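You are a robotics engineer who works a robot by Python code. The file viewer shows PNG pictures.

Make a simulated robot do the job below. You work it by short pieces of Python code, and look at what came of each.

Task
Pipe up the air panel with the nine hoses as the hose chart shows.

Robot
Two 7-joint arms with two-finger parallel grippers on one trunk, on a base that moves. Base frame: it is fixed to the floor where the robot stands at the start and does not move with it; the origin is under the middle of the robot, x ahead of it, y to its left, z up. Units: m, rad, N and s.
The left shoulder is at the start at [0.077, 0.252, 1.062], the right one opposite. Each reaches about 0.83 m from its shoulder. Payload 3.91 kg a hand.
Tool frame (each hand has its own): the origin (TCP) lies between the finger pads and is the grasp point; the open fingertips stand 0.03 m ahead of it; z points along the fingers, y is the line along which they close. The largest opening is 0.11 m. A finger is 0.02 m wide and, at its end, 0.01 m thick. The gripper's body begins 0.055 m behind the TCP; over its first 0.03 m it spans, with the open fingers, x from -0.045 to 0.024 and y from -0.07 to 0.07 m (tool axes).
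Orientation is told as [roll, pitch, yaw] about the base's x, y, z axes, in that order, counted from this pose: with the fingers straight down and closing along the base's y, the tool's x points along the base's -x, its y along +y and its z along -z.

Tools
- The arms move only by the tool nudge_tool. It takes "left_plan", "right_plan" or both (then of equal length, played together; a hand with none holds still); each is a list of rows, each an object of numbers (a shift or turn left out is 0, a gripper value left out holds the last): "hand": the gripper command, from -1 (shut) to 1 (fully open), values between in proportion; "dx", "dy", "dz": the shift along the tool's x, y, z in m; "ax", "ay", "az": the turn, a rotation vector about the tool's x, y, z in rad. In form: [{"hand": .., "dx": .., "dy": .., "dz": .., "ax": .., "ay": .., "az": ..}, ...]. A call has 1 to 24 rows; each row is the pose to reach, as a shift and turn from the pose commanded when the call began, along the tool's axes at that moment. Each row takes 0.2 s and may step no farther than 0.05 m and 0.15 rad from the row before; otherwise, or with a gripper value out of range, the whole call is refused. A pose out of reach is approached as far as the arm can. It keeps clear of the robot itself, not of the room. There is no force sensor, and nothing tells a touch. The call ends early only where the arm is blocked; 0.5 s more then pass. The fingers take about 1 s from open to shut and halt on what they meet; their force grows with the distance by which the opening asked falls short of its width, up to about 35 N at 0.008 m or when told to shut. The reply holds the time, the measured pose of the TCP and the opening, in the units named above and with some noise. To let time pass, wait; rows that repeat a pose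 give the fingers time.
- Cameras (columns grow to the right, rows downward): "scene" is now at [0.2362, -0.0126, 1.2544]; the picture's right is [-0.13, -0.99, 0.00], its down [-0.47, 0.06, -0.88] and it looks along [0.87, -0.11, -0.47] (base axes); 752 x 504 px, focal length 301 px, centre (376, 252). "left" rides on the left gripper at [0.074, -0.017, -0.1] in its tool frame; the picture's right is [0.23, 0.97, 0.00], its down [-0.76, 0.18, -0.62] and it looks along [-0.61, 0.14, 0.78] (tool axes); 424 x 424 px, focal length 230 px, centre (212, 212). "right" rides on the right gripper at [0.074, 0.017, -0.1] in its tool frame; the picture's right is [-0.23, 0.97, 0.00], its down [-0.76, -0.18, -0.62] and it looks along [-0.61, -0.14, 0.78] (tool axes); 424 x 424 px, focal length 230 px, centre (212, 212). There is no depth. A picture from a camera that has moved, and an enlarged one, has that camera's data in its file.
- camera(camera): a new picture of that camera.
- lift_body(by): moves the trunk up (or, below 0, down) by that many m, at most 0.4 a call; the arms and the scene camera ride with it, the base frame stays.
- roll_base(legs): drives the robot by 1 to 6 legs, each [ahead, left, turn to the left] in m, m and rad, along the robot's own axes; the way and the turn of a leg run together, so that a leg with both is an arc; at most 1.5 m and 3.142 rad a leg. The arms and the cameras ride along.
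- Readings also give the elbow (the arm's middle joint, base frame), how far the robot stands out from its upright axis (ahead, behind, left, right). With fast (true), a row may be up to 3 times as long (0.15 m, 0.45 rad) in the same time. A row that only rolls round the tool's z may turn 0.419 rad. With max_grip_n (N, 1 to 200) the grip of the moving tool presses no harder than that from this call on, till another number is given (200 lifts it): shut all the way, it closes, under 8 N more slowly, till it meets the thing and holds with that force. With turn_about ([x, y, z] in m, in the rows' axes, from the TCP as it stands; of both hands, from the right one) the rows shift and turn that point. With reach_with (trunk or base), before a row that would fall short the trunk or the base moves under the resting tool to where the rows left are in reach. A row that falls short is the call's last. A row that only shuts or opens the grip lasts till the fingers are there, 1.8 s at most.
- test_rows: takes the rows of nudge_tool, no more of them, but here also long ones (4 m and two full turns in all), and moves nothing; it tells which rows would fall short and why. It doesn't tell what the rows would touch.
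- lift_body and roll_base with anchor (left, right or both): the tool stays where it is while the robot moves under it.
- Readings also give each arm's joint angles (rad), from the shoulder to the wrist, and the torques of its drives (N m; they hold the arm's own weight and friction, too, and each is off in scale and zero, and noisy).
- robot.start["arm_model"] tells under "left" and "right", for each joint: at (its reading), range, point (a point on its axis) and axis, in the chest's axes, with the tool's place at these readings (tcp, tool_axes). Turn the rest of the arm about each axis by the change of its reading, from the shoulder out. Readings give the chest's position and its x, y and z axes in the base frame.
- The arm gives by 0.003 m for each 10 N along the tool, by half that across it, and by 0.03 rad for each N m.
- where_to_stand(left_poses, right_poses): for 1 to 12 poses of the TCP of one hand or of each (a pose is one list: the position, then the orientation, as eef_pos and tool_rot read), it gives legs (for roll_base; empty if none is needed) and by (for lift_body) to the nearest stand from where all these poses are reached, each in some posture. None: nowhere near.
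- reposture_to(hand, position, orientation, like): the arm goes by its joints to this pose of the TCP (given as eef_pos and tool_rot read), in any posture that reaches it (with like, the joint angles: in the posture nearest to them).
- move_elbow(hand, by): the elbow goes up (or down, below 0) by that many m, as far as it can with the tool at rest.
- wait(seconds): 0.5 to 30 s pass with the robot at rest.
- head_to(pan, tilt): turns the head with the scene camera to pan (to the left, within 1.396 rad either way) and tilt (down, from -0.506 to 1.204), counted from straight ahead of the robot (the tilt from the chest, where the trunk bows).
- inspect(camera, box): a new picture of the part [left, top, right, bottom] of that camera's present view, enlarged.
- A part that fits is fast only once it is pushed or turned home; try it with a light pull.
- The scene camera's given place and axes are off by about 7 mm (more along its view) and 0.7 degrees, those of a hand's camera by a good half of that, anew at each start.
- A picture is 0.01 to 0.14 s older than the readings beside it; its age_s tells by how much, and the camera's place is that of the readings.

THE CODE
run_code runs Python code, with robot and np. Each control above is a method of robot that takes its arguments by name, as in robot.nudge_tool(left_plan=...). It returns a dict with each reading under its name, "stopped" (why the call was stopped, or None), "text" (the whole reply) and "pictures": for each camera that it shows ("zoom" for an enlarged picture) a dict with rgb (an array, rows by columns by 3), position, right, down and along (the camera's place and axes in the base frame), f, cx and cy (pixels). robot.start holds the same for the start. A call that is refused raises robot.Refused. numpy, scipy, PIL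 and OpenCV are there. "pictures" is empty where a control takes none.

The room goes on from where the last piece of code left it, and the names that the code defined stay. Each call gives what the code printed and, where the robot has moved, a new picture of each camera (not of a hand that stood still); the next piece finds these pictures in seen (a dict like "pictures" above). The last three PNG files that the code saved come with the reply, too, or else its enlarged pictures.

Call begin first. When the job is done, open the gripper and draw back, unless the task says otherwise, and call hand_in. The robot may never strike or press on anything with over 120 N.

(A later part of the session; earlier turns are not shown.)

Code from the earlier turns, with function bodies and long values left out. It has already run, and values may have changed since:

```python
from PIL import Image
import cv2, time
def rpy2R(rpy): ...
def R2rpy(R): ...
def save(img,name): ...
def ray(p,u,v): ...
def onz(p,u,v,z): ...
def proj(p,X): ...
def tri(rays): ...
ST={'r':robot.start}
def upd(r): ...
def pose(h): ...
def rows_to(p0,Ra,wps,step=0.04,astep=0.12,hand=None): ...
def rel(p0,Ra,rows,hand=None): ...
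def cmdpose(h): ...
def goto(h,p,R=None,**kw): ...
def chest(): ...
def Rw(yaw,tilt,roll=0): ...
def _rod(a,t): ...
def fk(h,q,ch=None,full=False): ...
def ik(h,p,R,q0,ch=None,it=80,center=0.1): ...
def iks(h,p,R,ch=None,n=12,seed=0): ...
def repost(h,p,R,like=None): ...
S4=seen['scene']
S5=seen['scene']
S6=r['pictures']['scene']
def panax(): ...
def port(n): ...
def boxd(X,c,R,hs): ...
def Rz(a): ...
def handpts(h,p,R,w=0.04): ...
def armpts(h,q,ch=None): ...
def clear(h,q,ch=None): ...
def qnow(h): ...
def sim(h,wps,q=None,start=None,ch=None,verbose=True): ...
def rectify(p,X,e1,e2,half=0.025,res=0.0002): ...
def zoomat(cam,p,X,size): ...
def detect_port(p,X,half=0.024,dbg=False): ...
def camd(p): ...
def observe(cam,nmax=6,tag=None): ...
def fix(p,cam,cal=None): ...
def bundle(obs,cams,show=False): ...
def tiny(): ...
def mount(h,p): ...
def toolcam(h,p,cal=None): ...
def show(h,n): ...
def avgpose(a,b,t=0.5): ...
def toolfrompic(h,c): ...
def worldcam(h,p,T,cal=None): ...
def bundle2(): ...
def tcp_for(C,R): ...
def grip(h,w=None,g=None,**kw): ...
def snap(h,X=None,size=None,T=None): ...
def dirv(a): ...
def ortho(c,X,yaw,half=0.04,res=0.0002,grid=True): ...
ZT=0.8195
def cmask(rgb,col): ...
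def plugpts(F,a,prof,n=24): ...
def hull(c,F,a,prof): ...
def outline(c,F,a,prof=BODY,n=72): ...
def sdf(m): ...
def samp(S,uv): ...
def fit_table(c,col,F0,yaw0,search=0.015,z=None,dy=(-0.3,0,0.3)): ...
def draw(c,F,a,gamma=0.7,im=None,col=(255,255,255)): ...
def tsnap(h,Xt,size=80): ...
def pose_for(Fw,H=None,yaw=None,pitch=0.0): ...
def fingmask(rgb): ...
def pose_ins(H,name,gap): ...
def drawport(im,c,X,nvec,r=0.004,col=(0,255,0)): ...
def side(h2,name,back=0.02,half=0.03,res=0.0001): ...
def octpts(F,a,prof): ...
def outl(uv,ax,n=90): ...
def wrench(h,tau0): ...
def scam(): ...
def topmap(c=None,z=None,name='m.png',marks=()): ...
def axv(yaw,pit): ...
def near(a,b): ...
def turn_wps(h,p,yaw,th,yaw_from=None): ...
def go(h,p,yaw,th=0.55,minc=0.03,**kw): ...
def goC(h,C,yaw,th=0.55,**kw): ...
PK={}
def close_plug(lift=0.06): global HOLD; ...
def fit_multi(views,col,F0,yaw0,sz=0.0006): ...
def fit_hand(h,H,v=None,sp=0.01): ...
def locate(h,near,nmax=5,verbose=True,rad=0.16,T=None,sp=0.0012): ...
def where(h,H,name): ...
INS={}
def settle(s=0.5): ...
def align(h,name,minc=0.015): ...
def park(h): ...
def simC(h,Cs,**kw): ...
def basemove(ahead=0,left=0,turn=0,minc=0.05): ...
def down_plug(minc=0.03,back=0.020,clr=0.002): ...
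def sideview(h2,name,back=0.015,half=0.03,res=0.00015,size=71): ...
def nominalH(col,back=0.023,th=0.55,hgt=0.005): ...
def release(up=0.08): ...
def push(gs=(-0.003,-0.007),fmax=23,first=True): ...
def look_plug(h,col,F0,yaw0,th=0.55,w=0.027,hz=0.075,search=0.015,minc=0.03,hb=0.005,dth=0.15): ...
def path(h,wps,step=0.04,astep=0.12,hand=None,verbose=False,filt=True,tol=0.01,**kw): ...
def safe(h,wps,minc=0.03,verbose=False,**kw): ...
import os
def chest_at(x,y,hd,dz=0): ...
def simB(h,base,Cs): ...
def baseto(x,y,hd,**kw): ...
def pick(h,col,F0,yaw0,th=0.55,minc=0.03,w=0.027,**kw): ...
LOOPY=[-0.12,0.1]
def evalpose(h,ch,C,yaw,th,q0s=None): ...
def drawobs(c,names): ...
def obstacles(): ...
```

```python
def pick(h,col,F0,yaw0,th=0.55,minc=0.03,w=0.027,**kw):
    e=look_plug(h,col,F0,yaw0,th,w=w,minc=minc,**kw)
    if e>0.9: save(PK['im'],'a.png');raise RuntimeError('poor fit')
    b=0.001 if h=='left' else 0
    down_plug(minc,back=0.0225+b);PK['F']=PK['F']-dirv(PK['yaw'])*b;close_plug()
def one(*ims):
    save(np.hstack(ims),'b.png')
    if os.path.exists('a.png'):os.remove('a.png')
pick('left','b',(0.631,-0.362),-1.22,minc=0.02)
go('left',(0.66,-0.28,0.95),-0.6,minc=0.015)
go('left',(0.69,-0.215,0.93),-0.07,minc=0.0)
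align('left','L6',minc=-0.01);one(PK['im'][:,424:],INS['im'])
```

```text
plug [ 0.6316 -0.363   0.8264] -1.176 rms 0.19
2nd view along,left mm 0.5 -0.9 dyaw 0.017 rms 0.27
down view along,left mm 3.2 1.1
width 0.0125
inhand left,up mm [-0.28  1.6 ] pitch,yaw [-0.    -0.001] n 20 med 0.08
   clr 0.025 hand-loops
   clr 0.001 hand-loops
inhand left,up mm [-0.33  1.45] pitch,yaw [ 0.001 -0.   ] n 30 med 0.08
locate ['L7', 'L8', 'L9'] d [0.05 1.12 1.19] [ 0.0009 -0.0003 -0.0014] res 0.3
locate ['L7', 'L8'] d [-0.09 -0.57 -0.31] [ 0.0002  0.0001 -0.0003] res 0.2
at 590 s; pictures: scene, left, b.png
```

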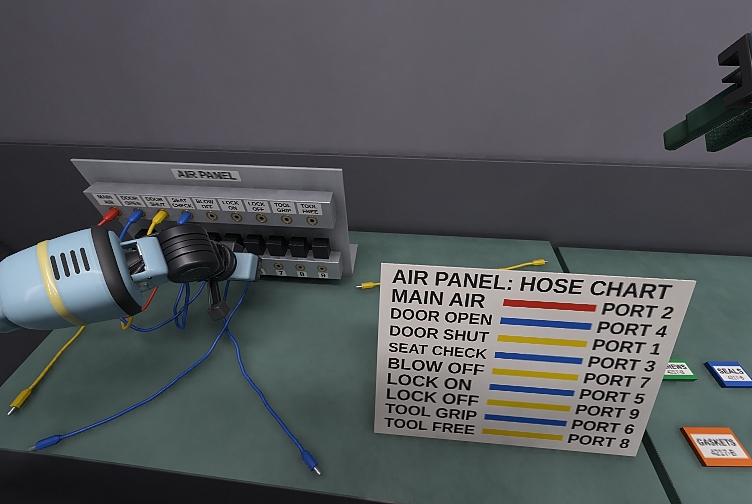

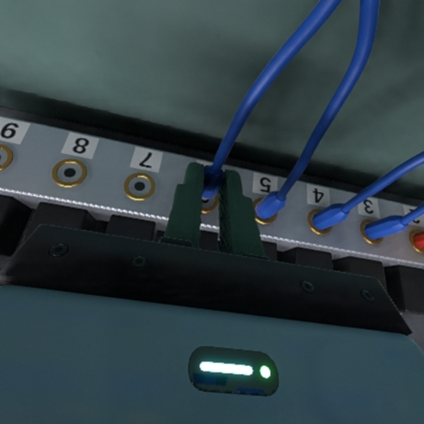

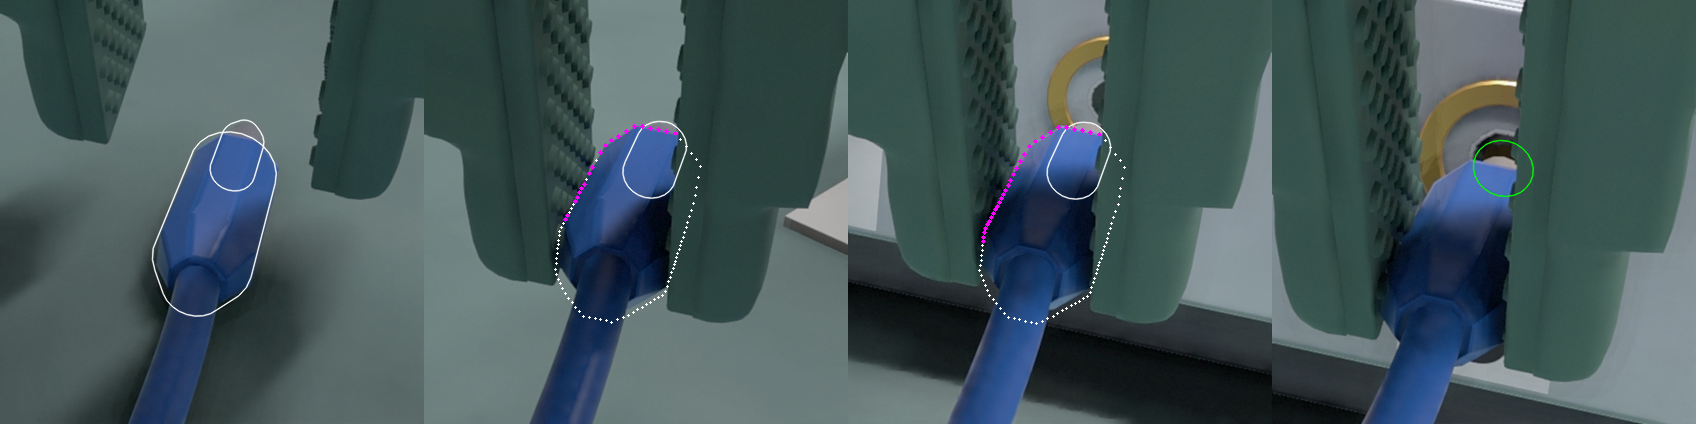

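```python
LOOPY[0]=-0.10
push();release(up=0.16);one(np.array(Image.open('b.png'))[:,-424:])
LOOPY[0]=-0.12
for C,yaw,th in [((0.783,-0.53,0.822),-0.6,0.3),((0.785,-0.545,0.822),-0.8,0.3),((0.783,-0.53,0.822),-0.6,0.15),((0.783,-0.53,0.822),-0.9,0.2)]:
  for b in [(0.21,-0.5,-0.1),(0.21,-0.45,-0.2)]:
    simB('left',b,[((0.68,-0.4,1.15),-0.6,0.4),((C[0]-0.03,C[1],1.12),yaw,th),((C[0]-0.005,C[1],0.9),yaw,th),(C,yaw,th)])
```

```text
entering: force [ 3.6  0.2 -2. ] F back,left,up [6.9 0.  0.2]
push forces [12.2, 15.2, 10.8, 13.4, 16.9, 20.7, 25.7] F [0.3 0.  0.5]
pull 0.003 force [-8.5  1.7  0. ] F [ 0.1 -0.   0.1]
   clr 0.035 hand-loops
(0.21, -0.5, -0.1) sim left q [ 1.51  0.23 -1.58  1.24  1.09 -1.13  0.6 ] margin 0.31 err 0.000 elbow [ 0.59 -0.24  1.1 ] [('hand-chart', 0.026), ('arm-upper', 0.033), ('hand-plate', 0.038), ('hand-chartback', 0.04)]
(0.21, -0.45, -0.2) sim left q [ 1.52  0.23 -1.58  1.24  1.08 -1.14  0.7 ] margin 0.30 err 0.000 elbow [ 0.61 -0.22  1.1 ] [('arm-upper', 0.024), ('hand-chart', 0.026), ('hand-plate', 0.038), ('hand-chartback', 0.04)]
(0.21, -0.5, -0.1) sim left q [ 1.5   0.19 -1.55  1.18  1.15 -1.11  0.34] margin 0.31 err 0.000 elbow [ 0.59 -0.25  1.1 ] [('arm-upper', 0.029), ('hand-chart', 0.038), ('hand-chartback', 0.039), ('hand-plate', 0.041)]
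(0.21, -0.45, -0.2) sim left q [ 1.5   0.2  -1.55  1.17  1.13 -1.11  0.44] margin 0.30 err 0.000 elbow [ 0.61 -0.24  1.1 ] [('arm-upper', 0.02), ('hand-chart', 0.038), ('hand-chartback', 0.039), ('hand-plate', 0.041)]
(0.21, -0.5, -0.1) sim left q [ 1.55  0.12 -1.59  1.05  1.25 -1.23  0.47] margin 0.31 err 0.000 elbow [ 0.59 -0.27  1.11] [('arm-upper', 0.024), ('hand-plate', 0.039), ('hand-chart', 0.041), ('arm-chart', 0.042)]
(0.21, -0.45, -0.2) sim left q [ 1.55  0.13 -1.59  1.04  1.25 -1.23  0.56] margin 0.30 err 0.000 elbow [ 0.61 -0.26  1.11] [('arm-upper', 0.016), ('hand-plate', 0.039), ('arm-plate', 0.039), ('hand-chart', 0.041)]
(0.21, -0.5, -0.1) sim left q [ 1.53  0.17 -1.56  1.1   1.26 -1.18  0.17] margin 0.31 err 0.000 elbow [ 0.59 -0.26  1.11] [('arm-upper', 0.019), ('hand-plate', 0.036), ('arm-plate', 0.037), ('hand-chartback', 0.048)]
(0.21, -0.45, -0.2) sim left q [ 1.53  0.18 -1.56  1.1   1.24 -1.18  0.26] margin 0.30 err 0.000 elbow [ 0.61 -0.24  1.11] [('arm-upper', 0.01), ('arm-plate', 0.033), ('hand-plate', 0.036), ('hand-chartback', 0.048)]
at 607 s; pictures: scene, left, b.png
```

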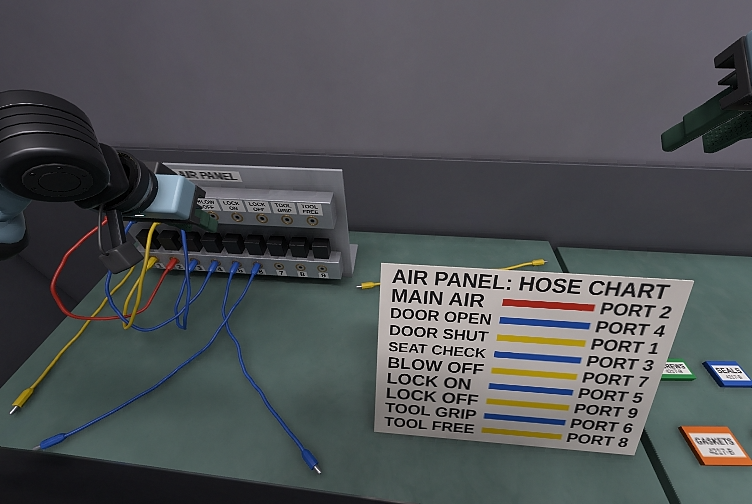

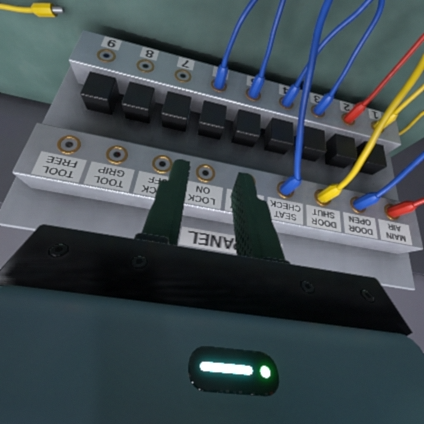

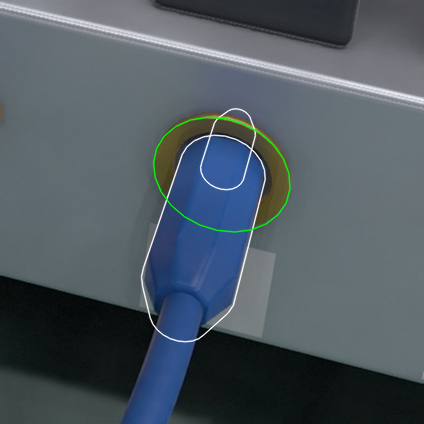

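```python
def armpts(h,q,ch=None):
    p,R,J,ax=fk(h,q,ch,True);pts=[];rad=[]
    for t in np.linspace(0,1,7): pts.append(J[1]*(1-t)+J[3]*t);rad.append(0.062)
    for t,r in ((0.15,0.055),(0.33,0.05),(0.5,0.058),(0.62,0.066),(0.72,0.066),(0.85,0.05),(1,0.052)): pts.append(J[3]*(1-t)+J[5]*t);rad.append(r)
    return np.array(pts),np.array(rad),p,R
go('left',(0.66,-0.27,1.2),-0.5,0.5,minc=0.02)
baseto(0.21,-0.53,-0.1)
grip('left',0.05)
goC('left',(0.73,-0.47,1.15),-0.7,0.4)
goC('left',(0.77,-0.545,1.1),-0.75,0.3)
for z in (1.02,0.95,0.9):
    goC('left',(0.78,-0.545,z),-0.75,0.3,minc=0.02,step=0.025)
    print(z,[(round(d,3),n) for d,n in clear('left',qnow('left'))[:3]],ST['r']['left_elbow'])
settle();v=snap('left');save(ortho(v,(0.785,-0.545,0.8227),0,half=0.1,res=0.0005),'a.png')
```

```text
base [0.2186, -0.5255, -0.098] None [] [(0.16899100520706026, 'hand-plate'), (0.22128163586340882, 'hand-chart')]
1.02 [(0.045, 'hand-plate'), (0.062, 'hand-chart'), (0.073, 'hand-upper')] [0.6044, -0.2329, 1.1934]
0.95 [(0.043, 'hand-plate'), (0.045, 'hand-chart'), (0.049, 'arm-plate')] [0.599, -0.2319, 1.1576]
   clr 0.028 arm-upper
0.9 [(0.028, 'arm-upper'), (0.036, 'arm-chart'), (0.044, 'hand-plate')] [0.5971, -0.2366, 1.1361]
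at 618 s; pictures: scene, right, left, a.png
```

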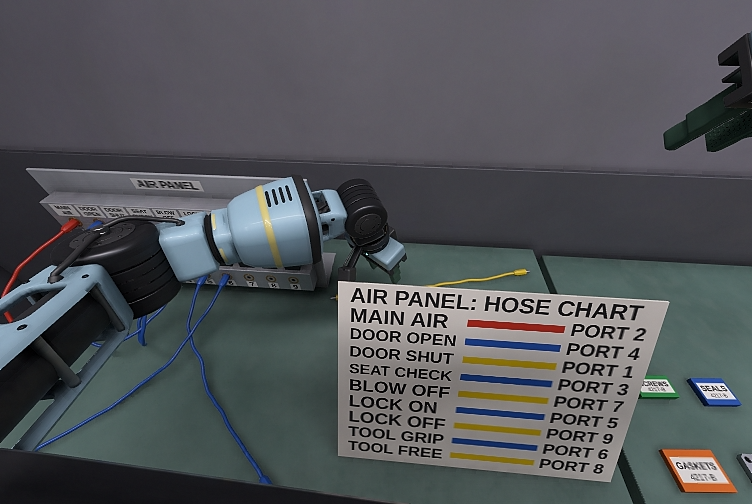

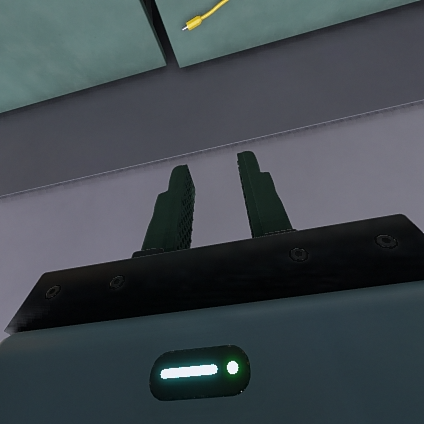

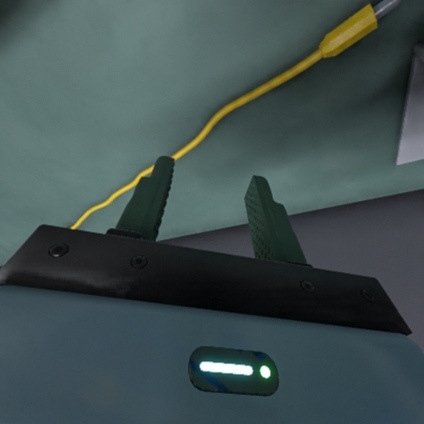

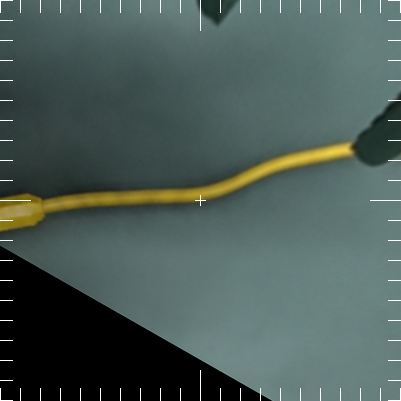

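```python
simC('left',[((0.787,-0.545,0.821),-0.75,0.3)])
goC('left',(0.787,-0.545,0.86),-0.75,0.3,minc=0.015,step=0.02);print([(round(d,3),n) for d,n in clear('left',qnow('left'))[:3]],ST['r']['left_elbow'])
goC('left',(0.787,-0.545,ZT+0.0015),-0.75,0.3,minc=0.015,step=0.012,filt=False);print([(round(d,3),n) for d,n in clear('left',qnow('left'))[:3]],ST['r']['left_elbow'])
grip('left',0.02);r=grip('left',0.001);print(r['left_gripper_width'])
goC('left',(0.78,-0.545,0.9),-0.75,0.3,minc=0.015,step=0.02)
goC('left',(0.77,-0.545,1.02),-0.75,0.3,minc=0.015,step=0.025)
print(ST['r']['left_gripper_width'])
```

```text
sim left q [ 1.47  0.27 -1.5   1.26  1.11 -1.14  0.38] margin 0.67 err 0.000 elbow [ 0.58 -0.25  1.09] [('arm-upper', 0.017), ('arm-chart', 0.025), ('hand-chartback', 0.041), ('hand-plate', 0.042)]
   clr 0.014 arm-upper
[(0.014, 'arm-upper'), (0.029, 'arm-chart'), (0.04, 'arm-plate')] [0.5906, -0.2424, 1.1167]
   clr 0.017 arm-upper
[(0.017, 'arm-upper'), (0.029, 'arm-chart'), (0.041, 'hand-plate')] [0.5834, -0.251, 1.0962]
0.0052
   clr 0.028 arm-upper
0.0052
at 625 s; pictures: scene, left
```

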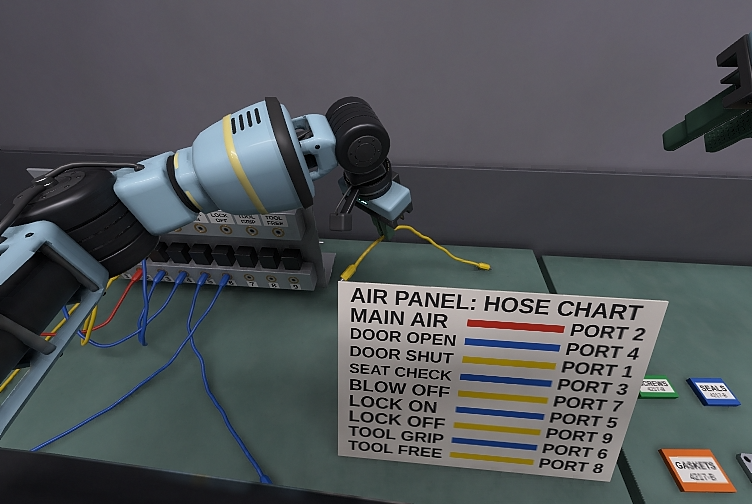

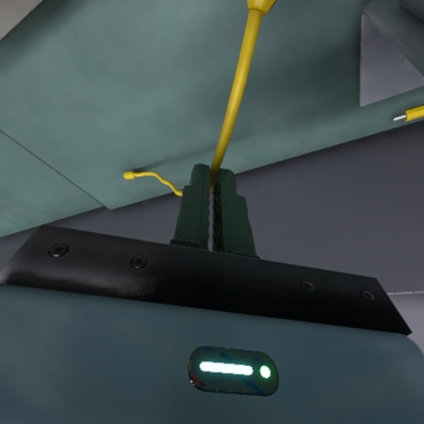

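```python
goC('left',(0.765,-0.54,1.1),-0.75,0.3,minc=0.015,step=0.025)
goC('left',(0.71,-0.45,1.12),-0.75,0.3,minc=0.015,step=0.02)
goC('left',(0.66,-0.38,1.08),-0.8,0.3,minc=0.015,step=0.02)
goC('left',(0.61,-0.32,0.97),-0.85,0.3,minc=0.015,step=0.02)
goC('left',(0.54,-0.21,0.91),-0.9,0.3,minc=0.015,step=0.02)
goC('left',(0.505,-0.14,0.88),-0.95,0.3,minc=0.015,step=0.02)
c=topmap()
```

```text
at 635 s; pictures: scene, left, m.png
```

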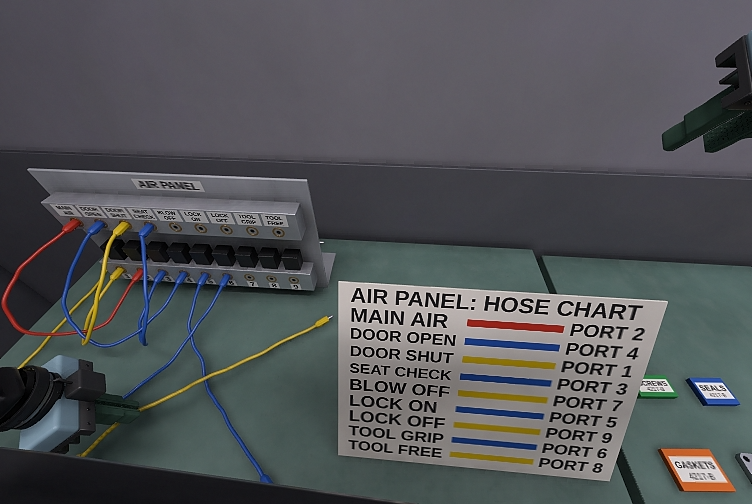

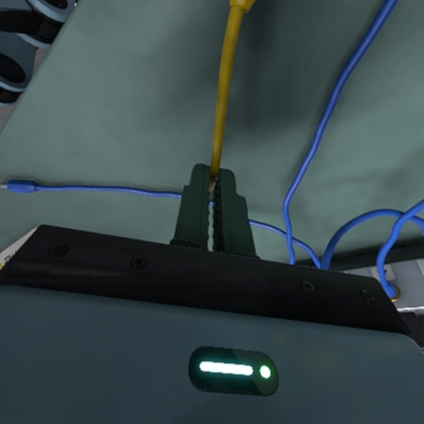

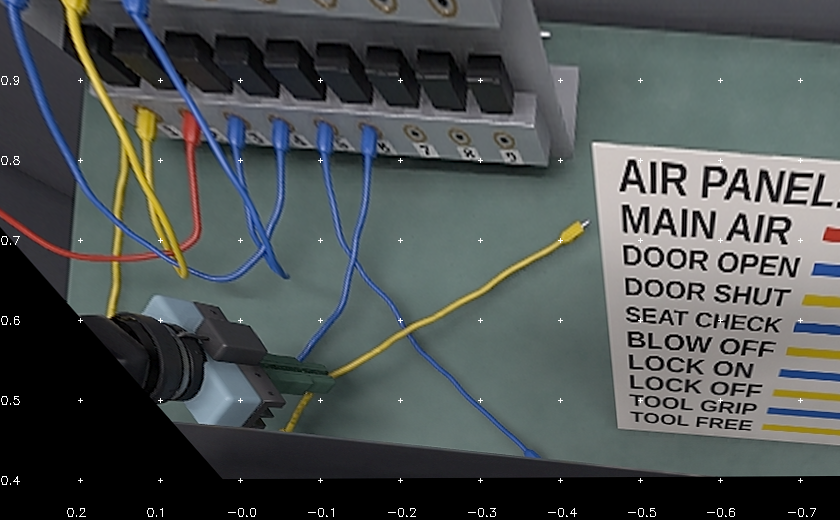

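```python
goC('left',(0.49,-0.085,0.86),-1.05,0.3,minc=0.015,step=0.02)
goC('left',(0.49,-0.085,ZT+0.004),-1.05,0.3,minc=0.015,step=0.02)
grip('left',0.025)
goC('left',(0.49,-0.085,0.92),-1.05,0.2,minc=0.015)
baseto(0.15,-0.45,-0.1,minc=0.03) if False else None
c=topmap()
```

```text
at 639 s; pictures: scene, left, m.png
```

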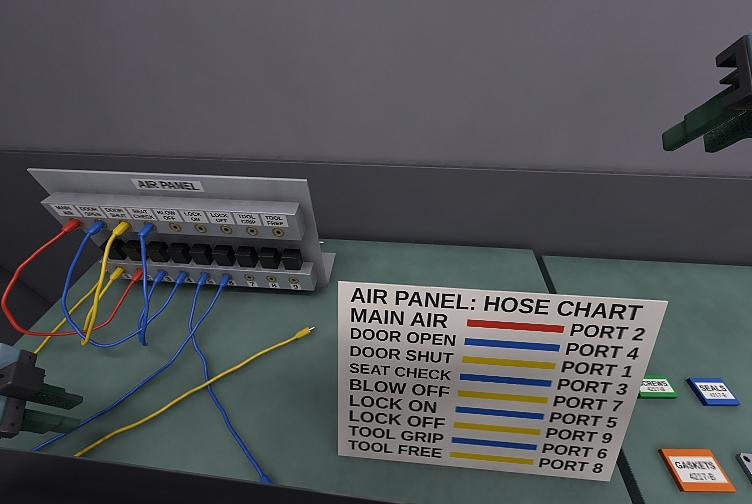

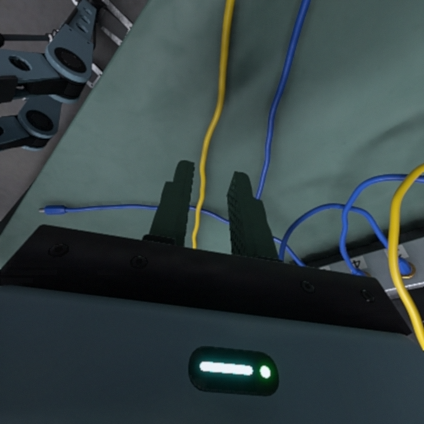

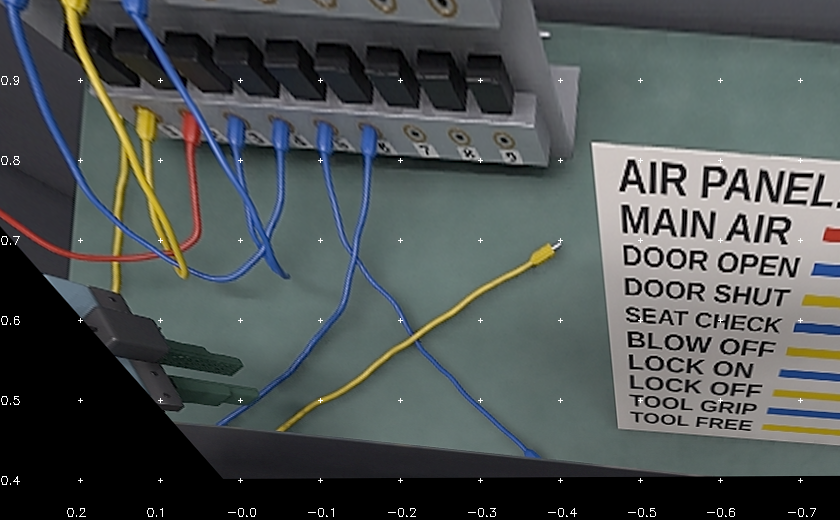

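```python
goC('left',(0.58,-0.27,0.96),-0.95,0.4,minc=0.02)
pick('left','y',(0.689,-0.389),-0.95,minc=0.02,hb=0.02)
go('left',(0.69,-0.32,0.93),-0.5,minc=0.02)
align('left','L7');push();release(up=0.16);one(PK['im'][:,-424:],np.array(Image.open('b.png'))[:,-848:])
go('left',(0.64,-0.2,1.22),-0.3,0.6,minc=0.02)
baseto(0.12,-0.05,-0.1)
upd(robot.head_to(pan=-0.1,tilt=0.9));c=topmap()
```

```text
clr 0.031 hand-upper
plug [ 0.6904 -0.3871  0.8264] -0.983 rms 0.34
2nd view along,left mm 1.5 -0.9 dyaw 0.017 rms 0.32
down view along,left mm 4.3 2.4
width 0.0125
inhand left,up mm [-0.63  2.18] pitch,yaw [ 0.001 -0.001] n 19 med 0.09
inhand left,up mm [-0.79  2.12] pitch,yaw [ 0.002 -0.   ] n 24 med 0.12
locate ['L8', 'L9'] d [-0.84 -0.39  0.72] [ 0.0009 -0.0001  0.0002] res 0.3
locate ['L8', 'L9'] d [-0.65 -0.51 -0.31] [0.0004 0.0002 0.0001] res 0.1
entering: force [ 7.5 -0.7 -0.2] F back,left,up [ 7.4 -0.2 -0.2]
push forces [12.0, 12.8, 16.6, 21.2, 25.5] F [ 1.6 -0.3  0.2]
pull 0.0045 force [-6.1  2.5  2.3] F [ 1.5 -0.4 -0. ]
base [0.1165, -0.0547, -0.098] None [] [(0.3149084730564, 'hand-loops'), (0.25937145321388766, 'hand-chart')]
at 677 s; pictures: scene, right, left, b.png, m.png
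```

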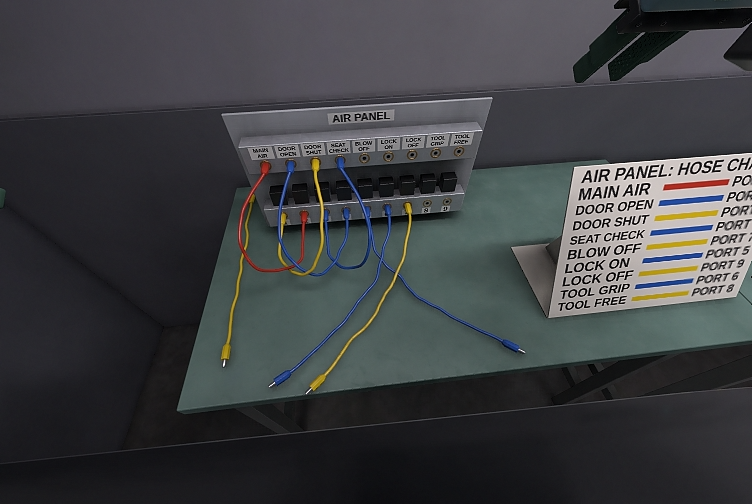

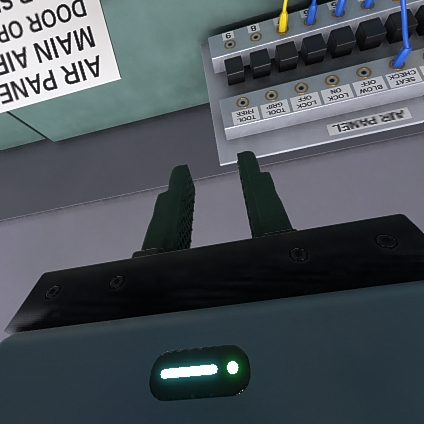

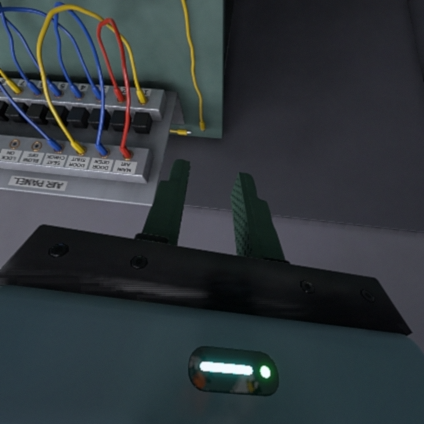

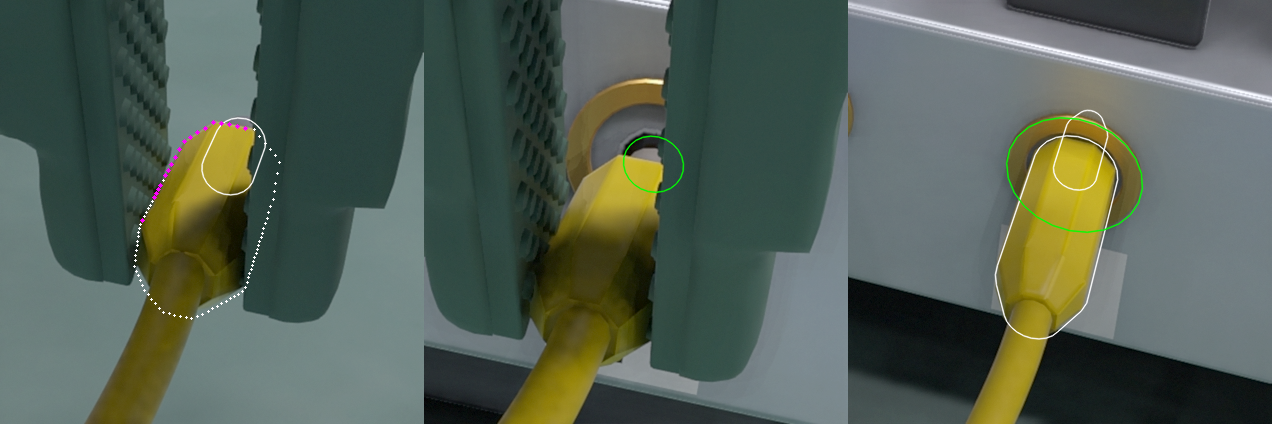

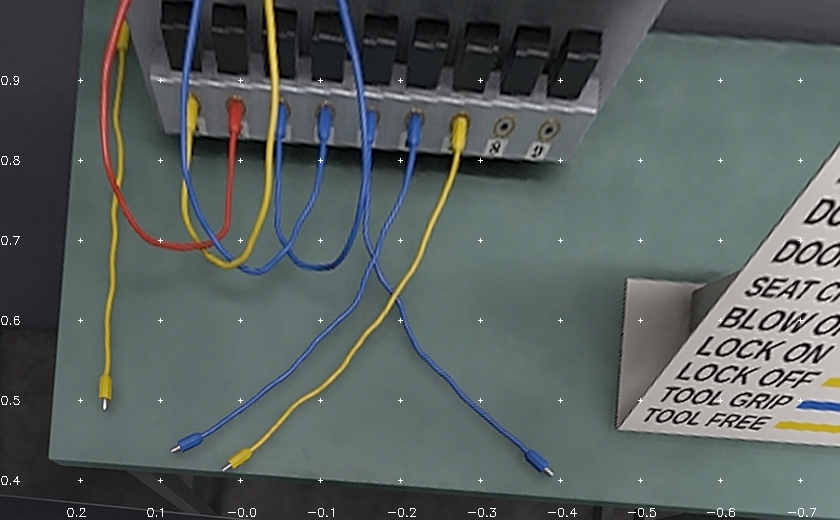

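```python
go('right',(0.52,-0.25,1.15),0.5,0.5)
go('right',(0.48,-0.08,1.03),1.6,0.4)
pick('right','y',(0.42,0.01),2.15,minc=0.02)
go('right',(0.48,-0.02,1.02),1.5,minc=0.02)
go('right',(0.57,-0.12,1.1),0.6,minc=0.02)
go('right',(0.67,-0.155,1.09),-0.07,minc=0.02)
align('right','U5',minc=0.0);one(PK['im'][:,424:],INS['im'])
```

```text
plug [0.4191 0.0126 0.8264] 2.192 rms 0.27
2nd view along,left mm 0.9 -1.6 dyaw 0.002 rms 0.23
down view along,left mm -0.7 -0.2
width 0.0123
inhand left,up mm [0.03 0.37] pitch,yaw [-0.001 -0.001] n 28 med 0.1
inhand left,up mm [0.52 0.16] pitch,yaw [ 0.001 -0.001] n 30 med 0.12
locate ['U7', 'U8', 'U9', 'L8', 'L9'] d [ 0.26 -0.54  1.01] [-0.0013  0.0001 -0.0024] res 0.5
locate ['U6', 'U7', 'U8', 'L8', 'L9'] d [-0.18 -0.38 -0.13] [ 0.0002 -0.0009  0.0009] res 0.4
at 697 s; pictures: scene, right, b.png
```

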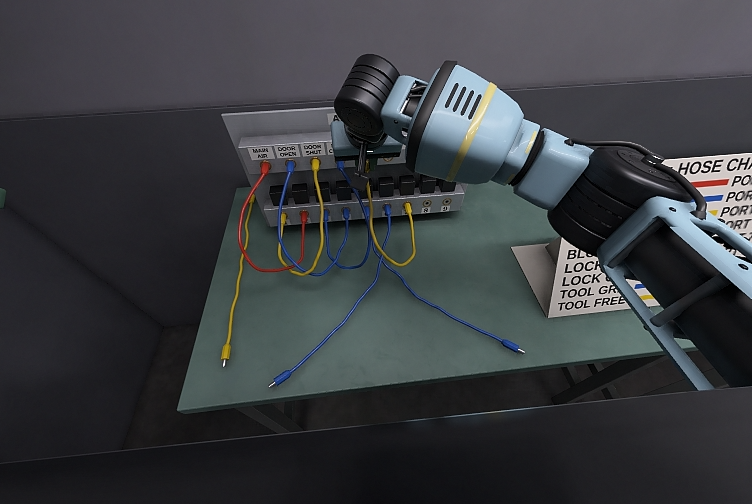

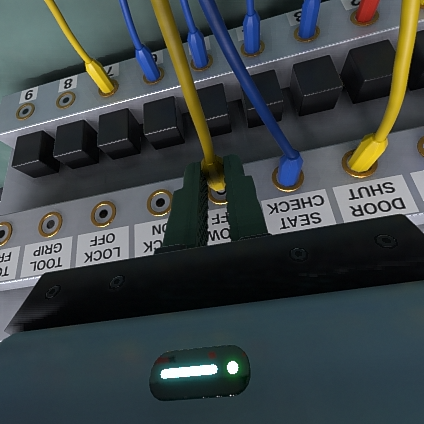

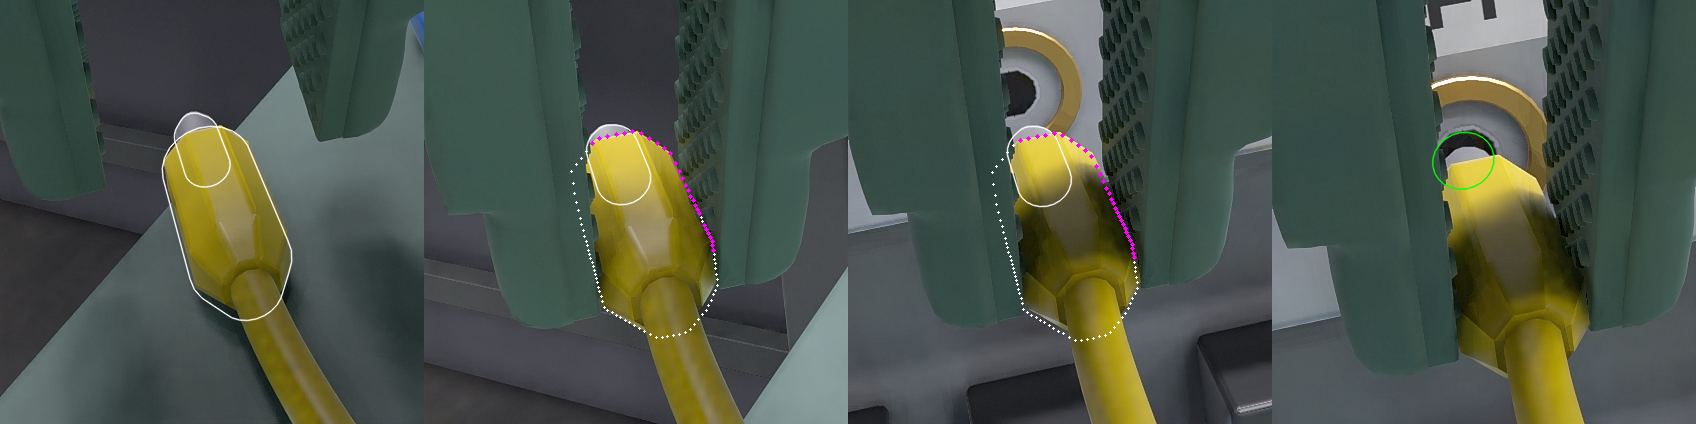

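```python
push();release();one(np.array(Image.open('b.png'))[:,-424:])
go('right',(0.6,-0.3,1.22),-0.1,0.6);go('right',(0.48,-0.42,1.28),-0.2,0.6)
LOOPY[0]=-0.24
print('wall corner',onz(S4,188,361,0),onz(S5,160,358,0),onz(S6,172,260,0))
for b in [(0.116,-0.055,-0.1),(0.1,-0.15,-0.1)]:
    simB('left',b,[((0.55,0.25,1.1),-1.5,0.4),((0.5,0.19,0.97),-2.8,0.4),((0.51,0.168,0.9),-3.18,0.4),((0.528,0.168,0.822),-3.18,0.55)])
c=topmap()
```

```text
entering: force [5.4 2.9 0.3] F back,left,up [ 7.9  0.2 -0.2]
push forces [11.5, 12.9, 12.4, 15.5, 19.5, 25.9] F [-1.1  0.3 -0.2]
pull 0.003 force [-7.7  0.4  1.9] F [-1.   0.3 -0.3]
wall corner [1.0807 0.8278 0.    ] [1.093  0.8378 0.    ] [1.0792 0.828  0.    ]
(0.116, -0.055, -0.1) sim left q [ 1.52  0.76 -1.66  1.54  1.73 -1.6  -2.32] margin 0.28 err 0.000 elbow [0.44 0.38 1.12] [('arm-loops', 0.008), ('hand-loops', 0.026), ('hand-table', 0.058), ('arm-upper', 0.136)]
(0.1, -0.15, -0.1) sim left q [ 1.5   0.9  -1.64  1.44  1.7  -1.65 -2.55] margin 0.27 err 0.000 elbow [0.4  0.32 1.13] [('arm-loops', 0.008), ('hand-loops', 0.026), ('hand-table', 0.058), ('arm-upper', 0.136)]
at 716 s; pictures: scene, right, b.png, m.png
```

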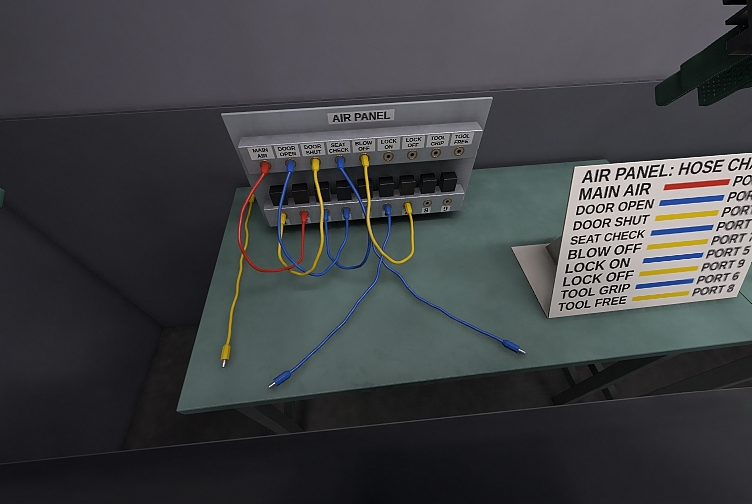

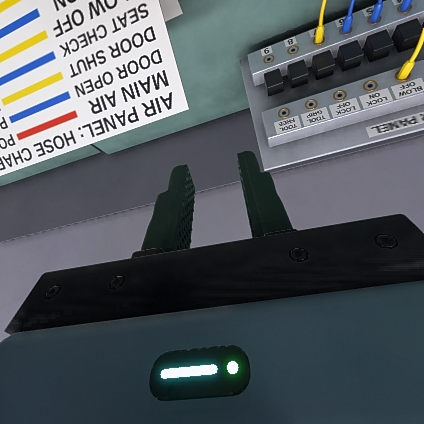

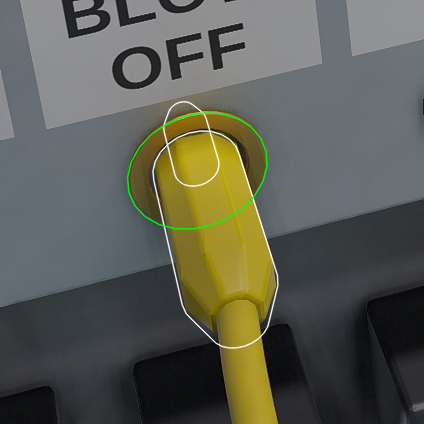

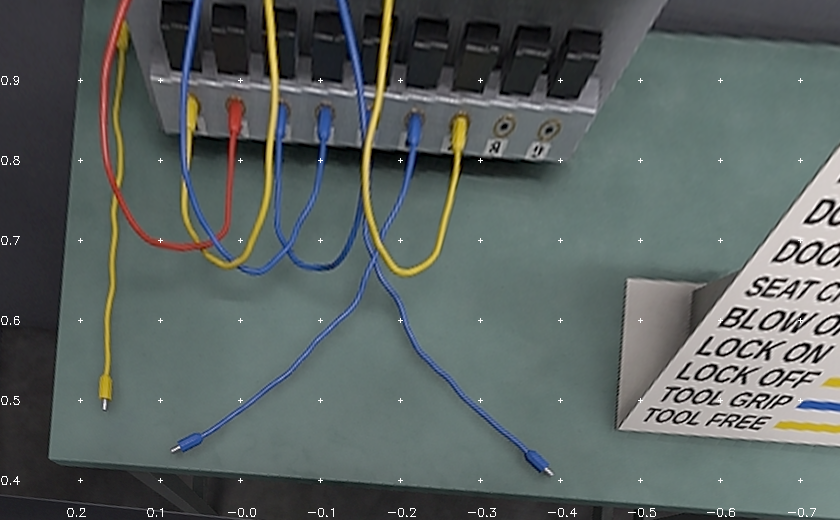

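```python
go('left',(0.55,0.27,1.12),-1.5,0.4)
go('left',(0.5,0.2,1.0),-2.8,0.4,minc=0.02)
pick('left','y',(0.503,0.168),-3.18,minc=0.0)
one(PK['im'][:,424:])
```

```text
plug [0.5012 0.1708 0.8264] -3.174 rms 0.24
   clr 0.017 arm-loops
2nd view along,left mm 0.9 1.0 dyaw 0.015 rms 0.49
   clr 0.013 arm-loops
down view along,left mm -1.3 0.4
width 0.0134
inhand left,up mm [-0.56  0.12] pitch,yaw [ 0.    -0.001] n 26 med 0.13
at 728 s; pictures: scene, left, b.png
```

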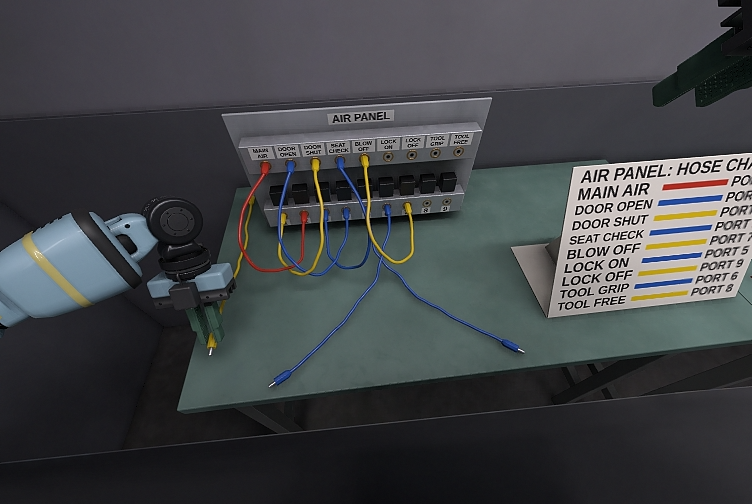

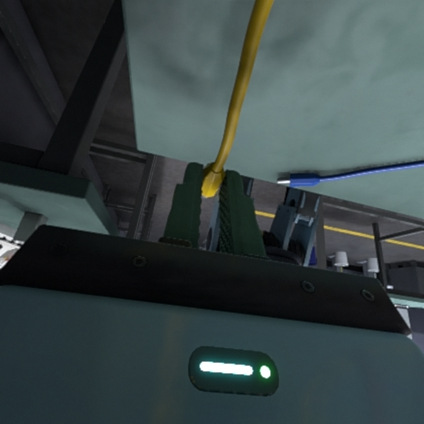

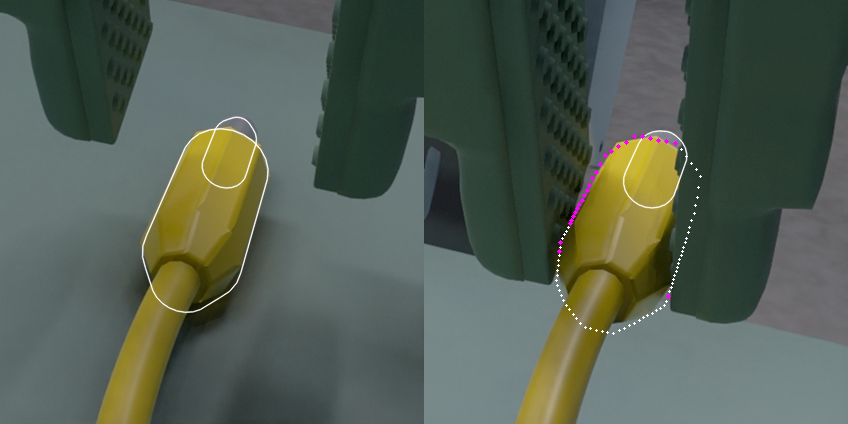

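```python
go('left',(0.47,0.19,1.05),-2.7,0.55,minc=0.02,step=0.025)
go('left',(0.50,0.19,1.2),-1.8,0.7,step=0.02)
go('left',(0.53,0.18,1.30),-1.1,0.8,step=0.012);settle(1)
go('left',(0.55,0.15,1.38),-0.9,0.85,step=0.01);settle(1)
c=scam();save(c['rgb'],'a.png')
baseto(0.12,-0.3,-0.1);settle(2)
print(pose('left')[0])
```

```text
base [0.1225, -0.2908, -0.1] None [] [(0.3468760127727847, 'arm-loops'), (0.2779953404091679, 'hand-chart')]
[ 0.5543 -0.0907  1.3804]
at 744 s; pictures: scene, right, left, a.png
```

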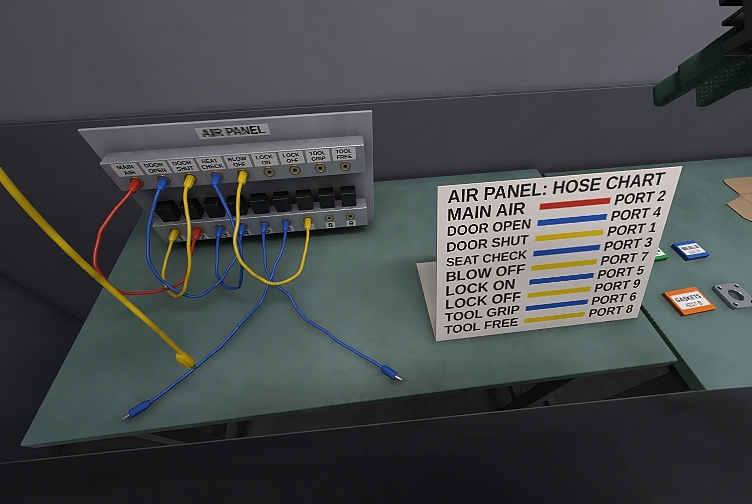

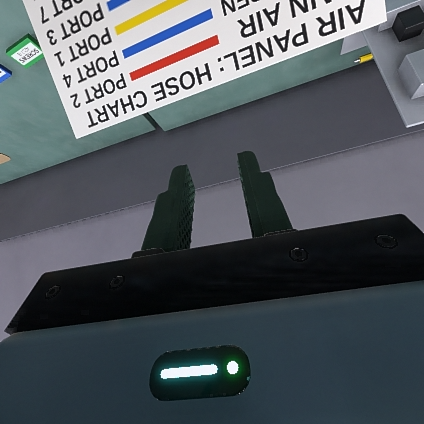

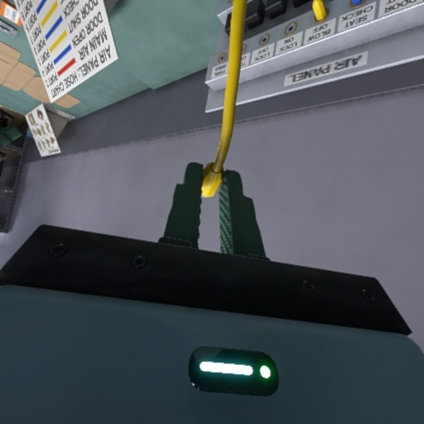

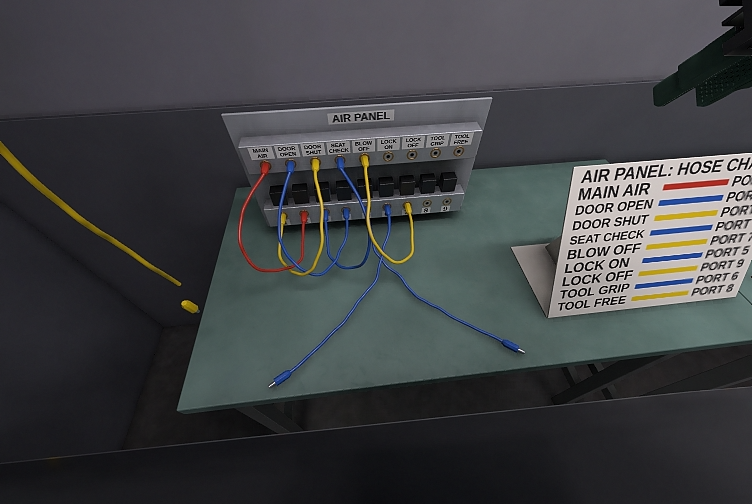

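```python
go('left',(0.51,-0.09,1.35),-0.9,0.8,step=0.008);settle(2)
go('left',(0.51,-0.10,1.29),-0.9,0.8,step=0.005);settle(1)
go('left',(0.53,-0.17,1.24),-0.9,0.75,step=0.015)
go('left',(0.57,-0.28,1.14),-0.9,0.65,step=0.02)
go('left',(0.63,-0.34,1.02),-0.7,0.55,step=0.02)
c=topmap()
```

```text
at 762 s; pictures: scene, left, m.png
```

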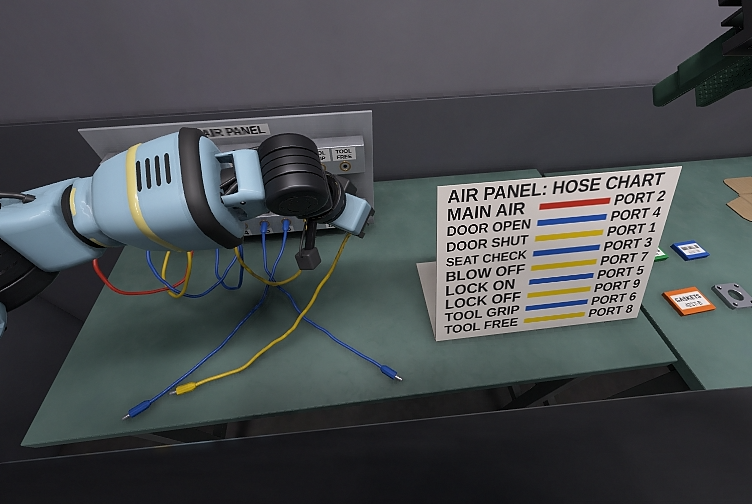

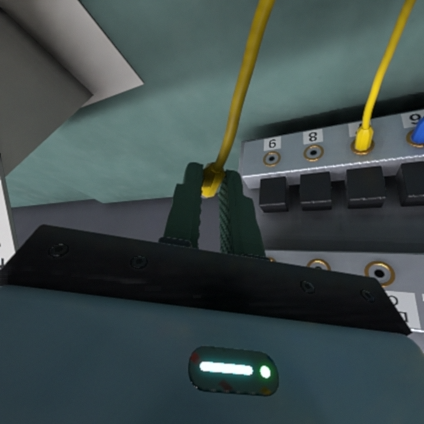

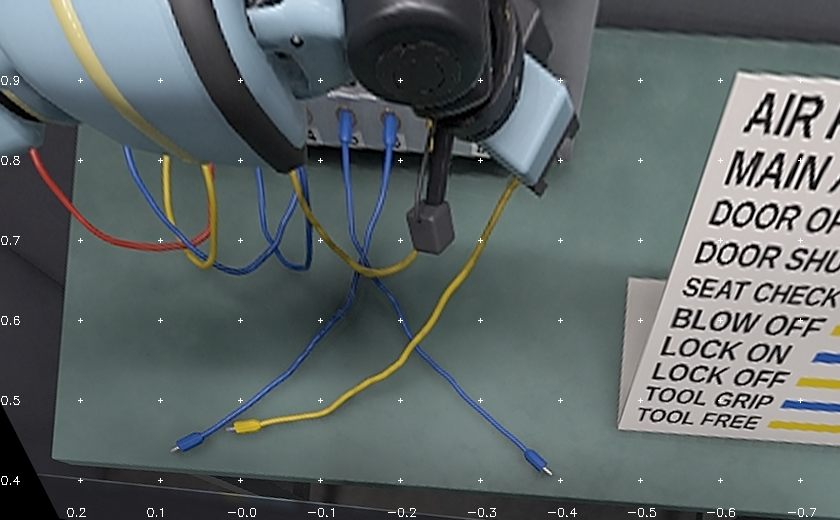

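```python
LOOPY[0]=-0.185
go('left',(0.69,-0.32,0.95),-0.2,0.55,step=0.02,minc=0.015)
align('left','L8',minc=0.005);push();release(up=0.16);one(np.array(Image.open('b.png'))[:,-848:])
go('left',(0.62,-0.15,1.22),-0.3,0.6,minc=0.02)
go('left',(0.58,0.1,1.24),-0.4,0.6,minc=0.02)
c=topmap()
```

```text
clr 0.031 arm-loops
inhand left,up mm [-0.65 -0.15] pitch,yaw [0.004 0.   ] n 30 med 0.13
locate ['L9'] d [ 0.17 -1.04  1.2 ] [ 0.0005 -0.0004  0.    ] res 0.1
locate ['L9'] d [-0.19  0.03 -0.46] [-0.0001  0.0002  0.0001] res 0.0
entering: force [4.4 1.4 1.5] F back,left,up [ 7.4  0.2 -0.1]
push forces [11.2, 15.1, 10.8, 13.9, 18.3, 22.7, 28.0] F [-1.  -0.3 -0.5]
pull 0.003 force [-5.2  5.4  3.4] F [-1.2 -0.3 -0.7]
at 788 s; pictures: scene, left, b.png, m.png
```

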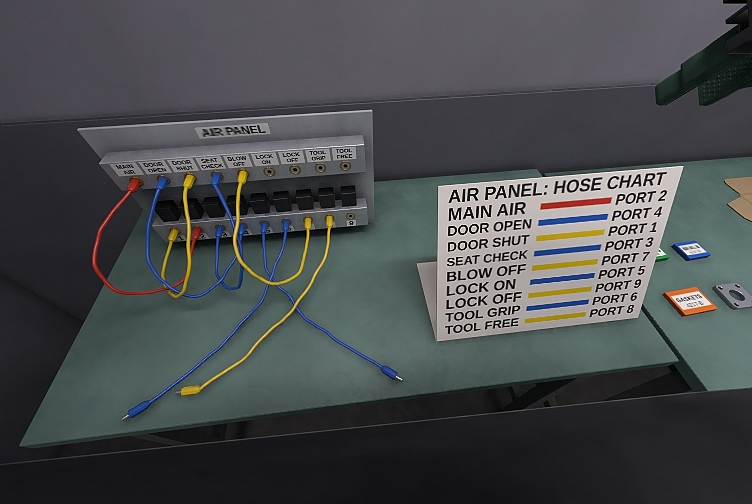

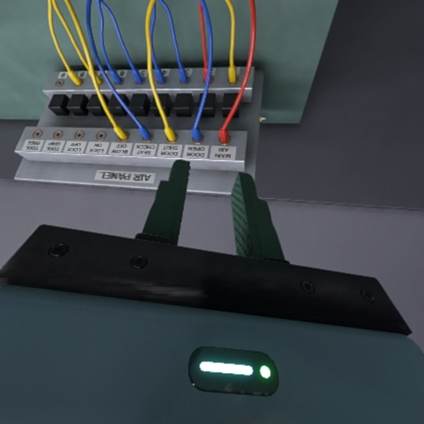

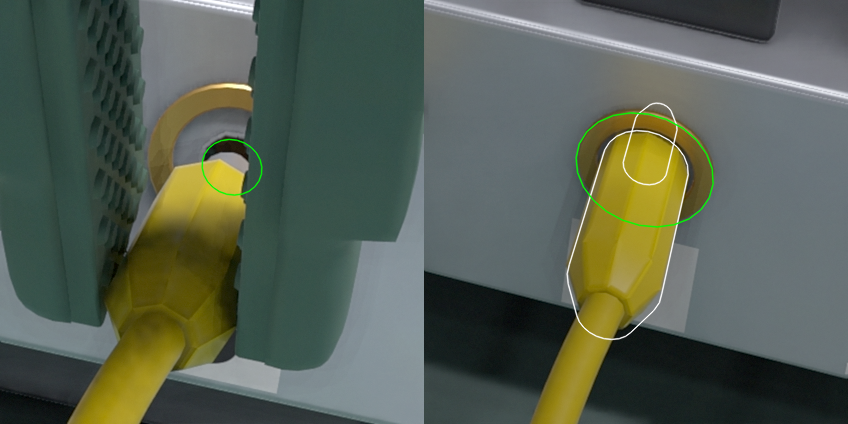

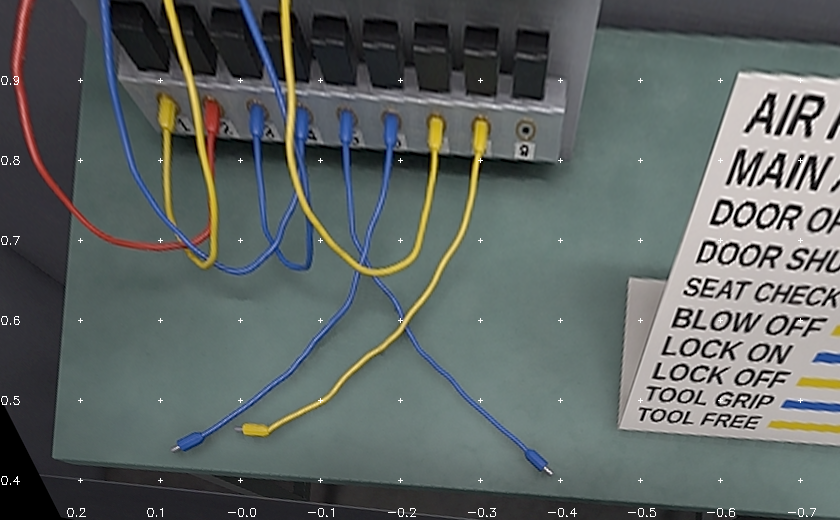

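```python
LOOPY[0]=-0.24
baseto(0.24,-0.06,-0.15)
go('left',(0.78,0.3,1.15),-0.6,0.4);settle();Va=snap('left')
go('left',(0.86,0.25,1.0),-1.0,0.4);settle();Vb=snap('left')
go('left',(0.88,0.27,0.95),-1.6,0.65);settle();Vc=snap('left')
g=lambda v:cv2.resize(np.clip((v['rgb'][:260]/255.)**0.6*255,0,255).astype(np.uint8),None,fx=1.5,fy=1.5,interpolation=cv2.INTER_CUBIC)
save(np.hstack([g(v) for v in(Va,Vb,Vc)]),'a.png')
print(qnow('left'),ST['r']['stands out'])
```

```text
base [0.2379, -0.0641, -0.154] None [] [(0.27873417153738717, 'hand-plate'), (0.24796447323202508, 'hand-chart')]
[ 1.473  0.815 -1.094  0.745  1.911 -1.51  -1.616] [0.638, 0.28, 0.609, 0.623]
at 797 s; pictures: scene, right, left, a.png
```

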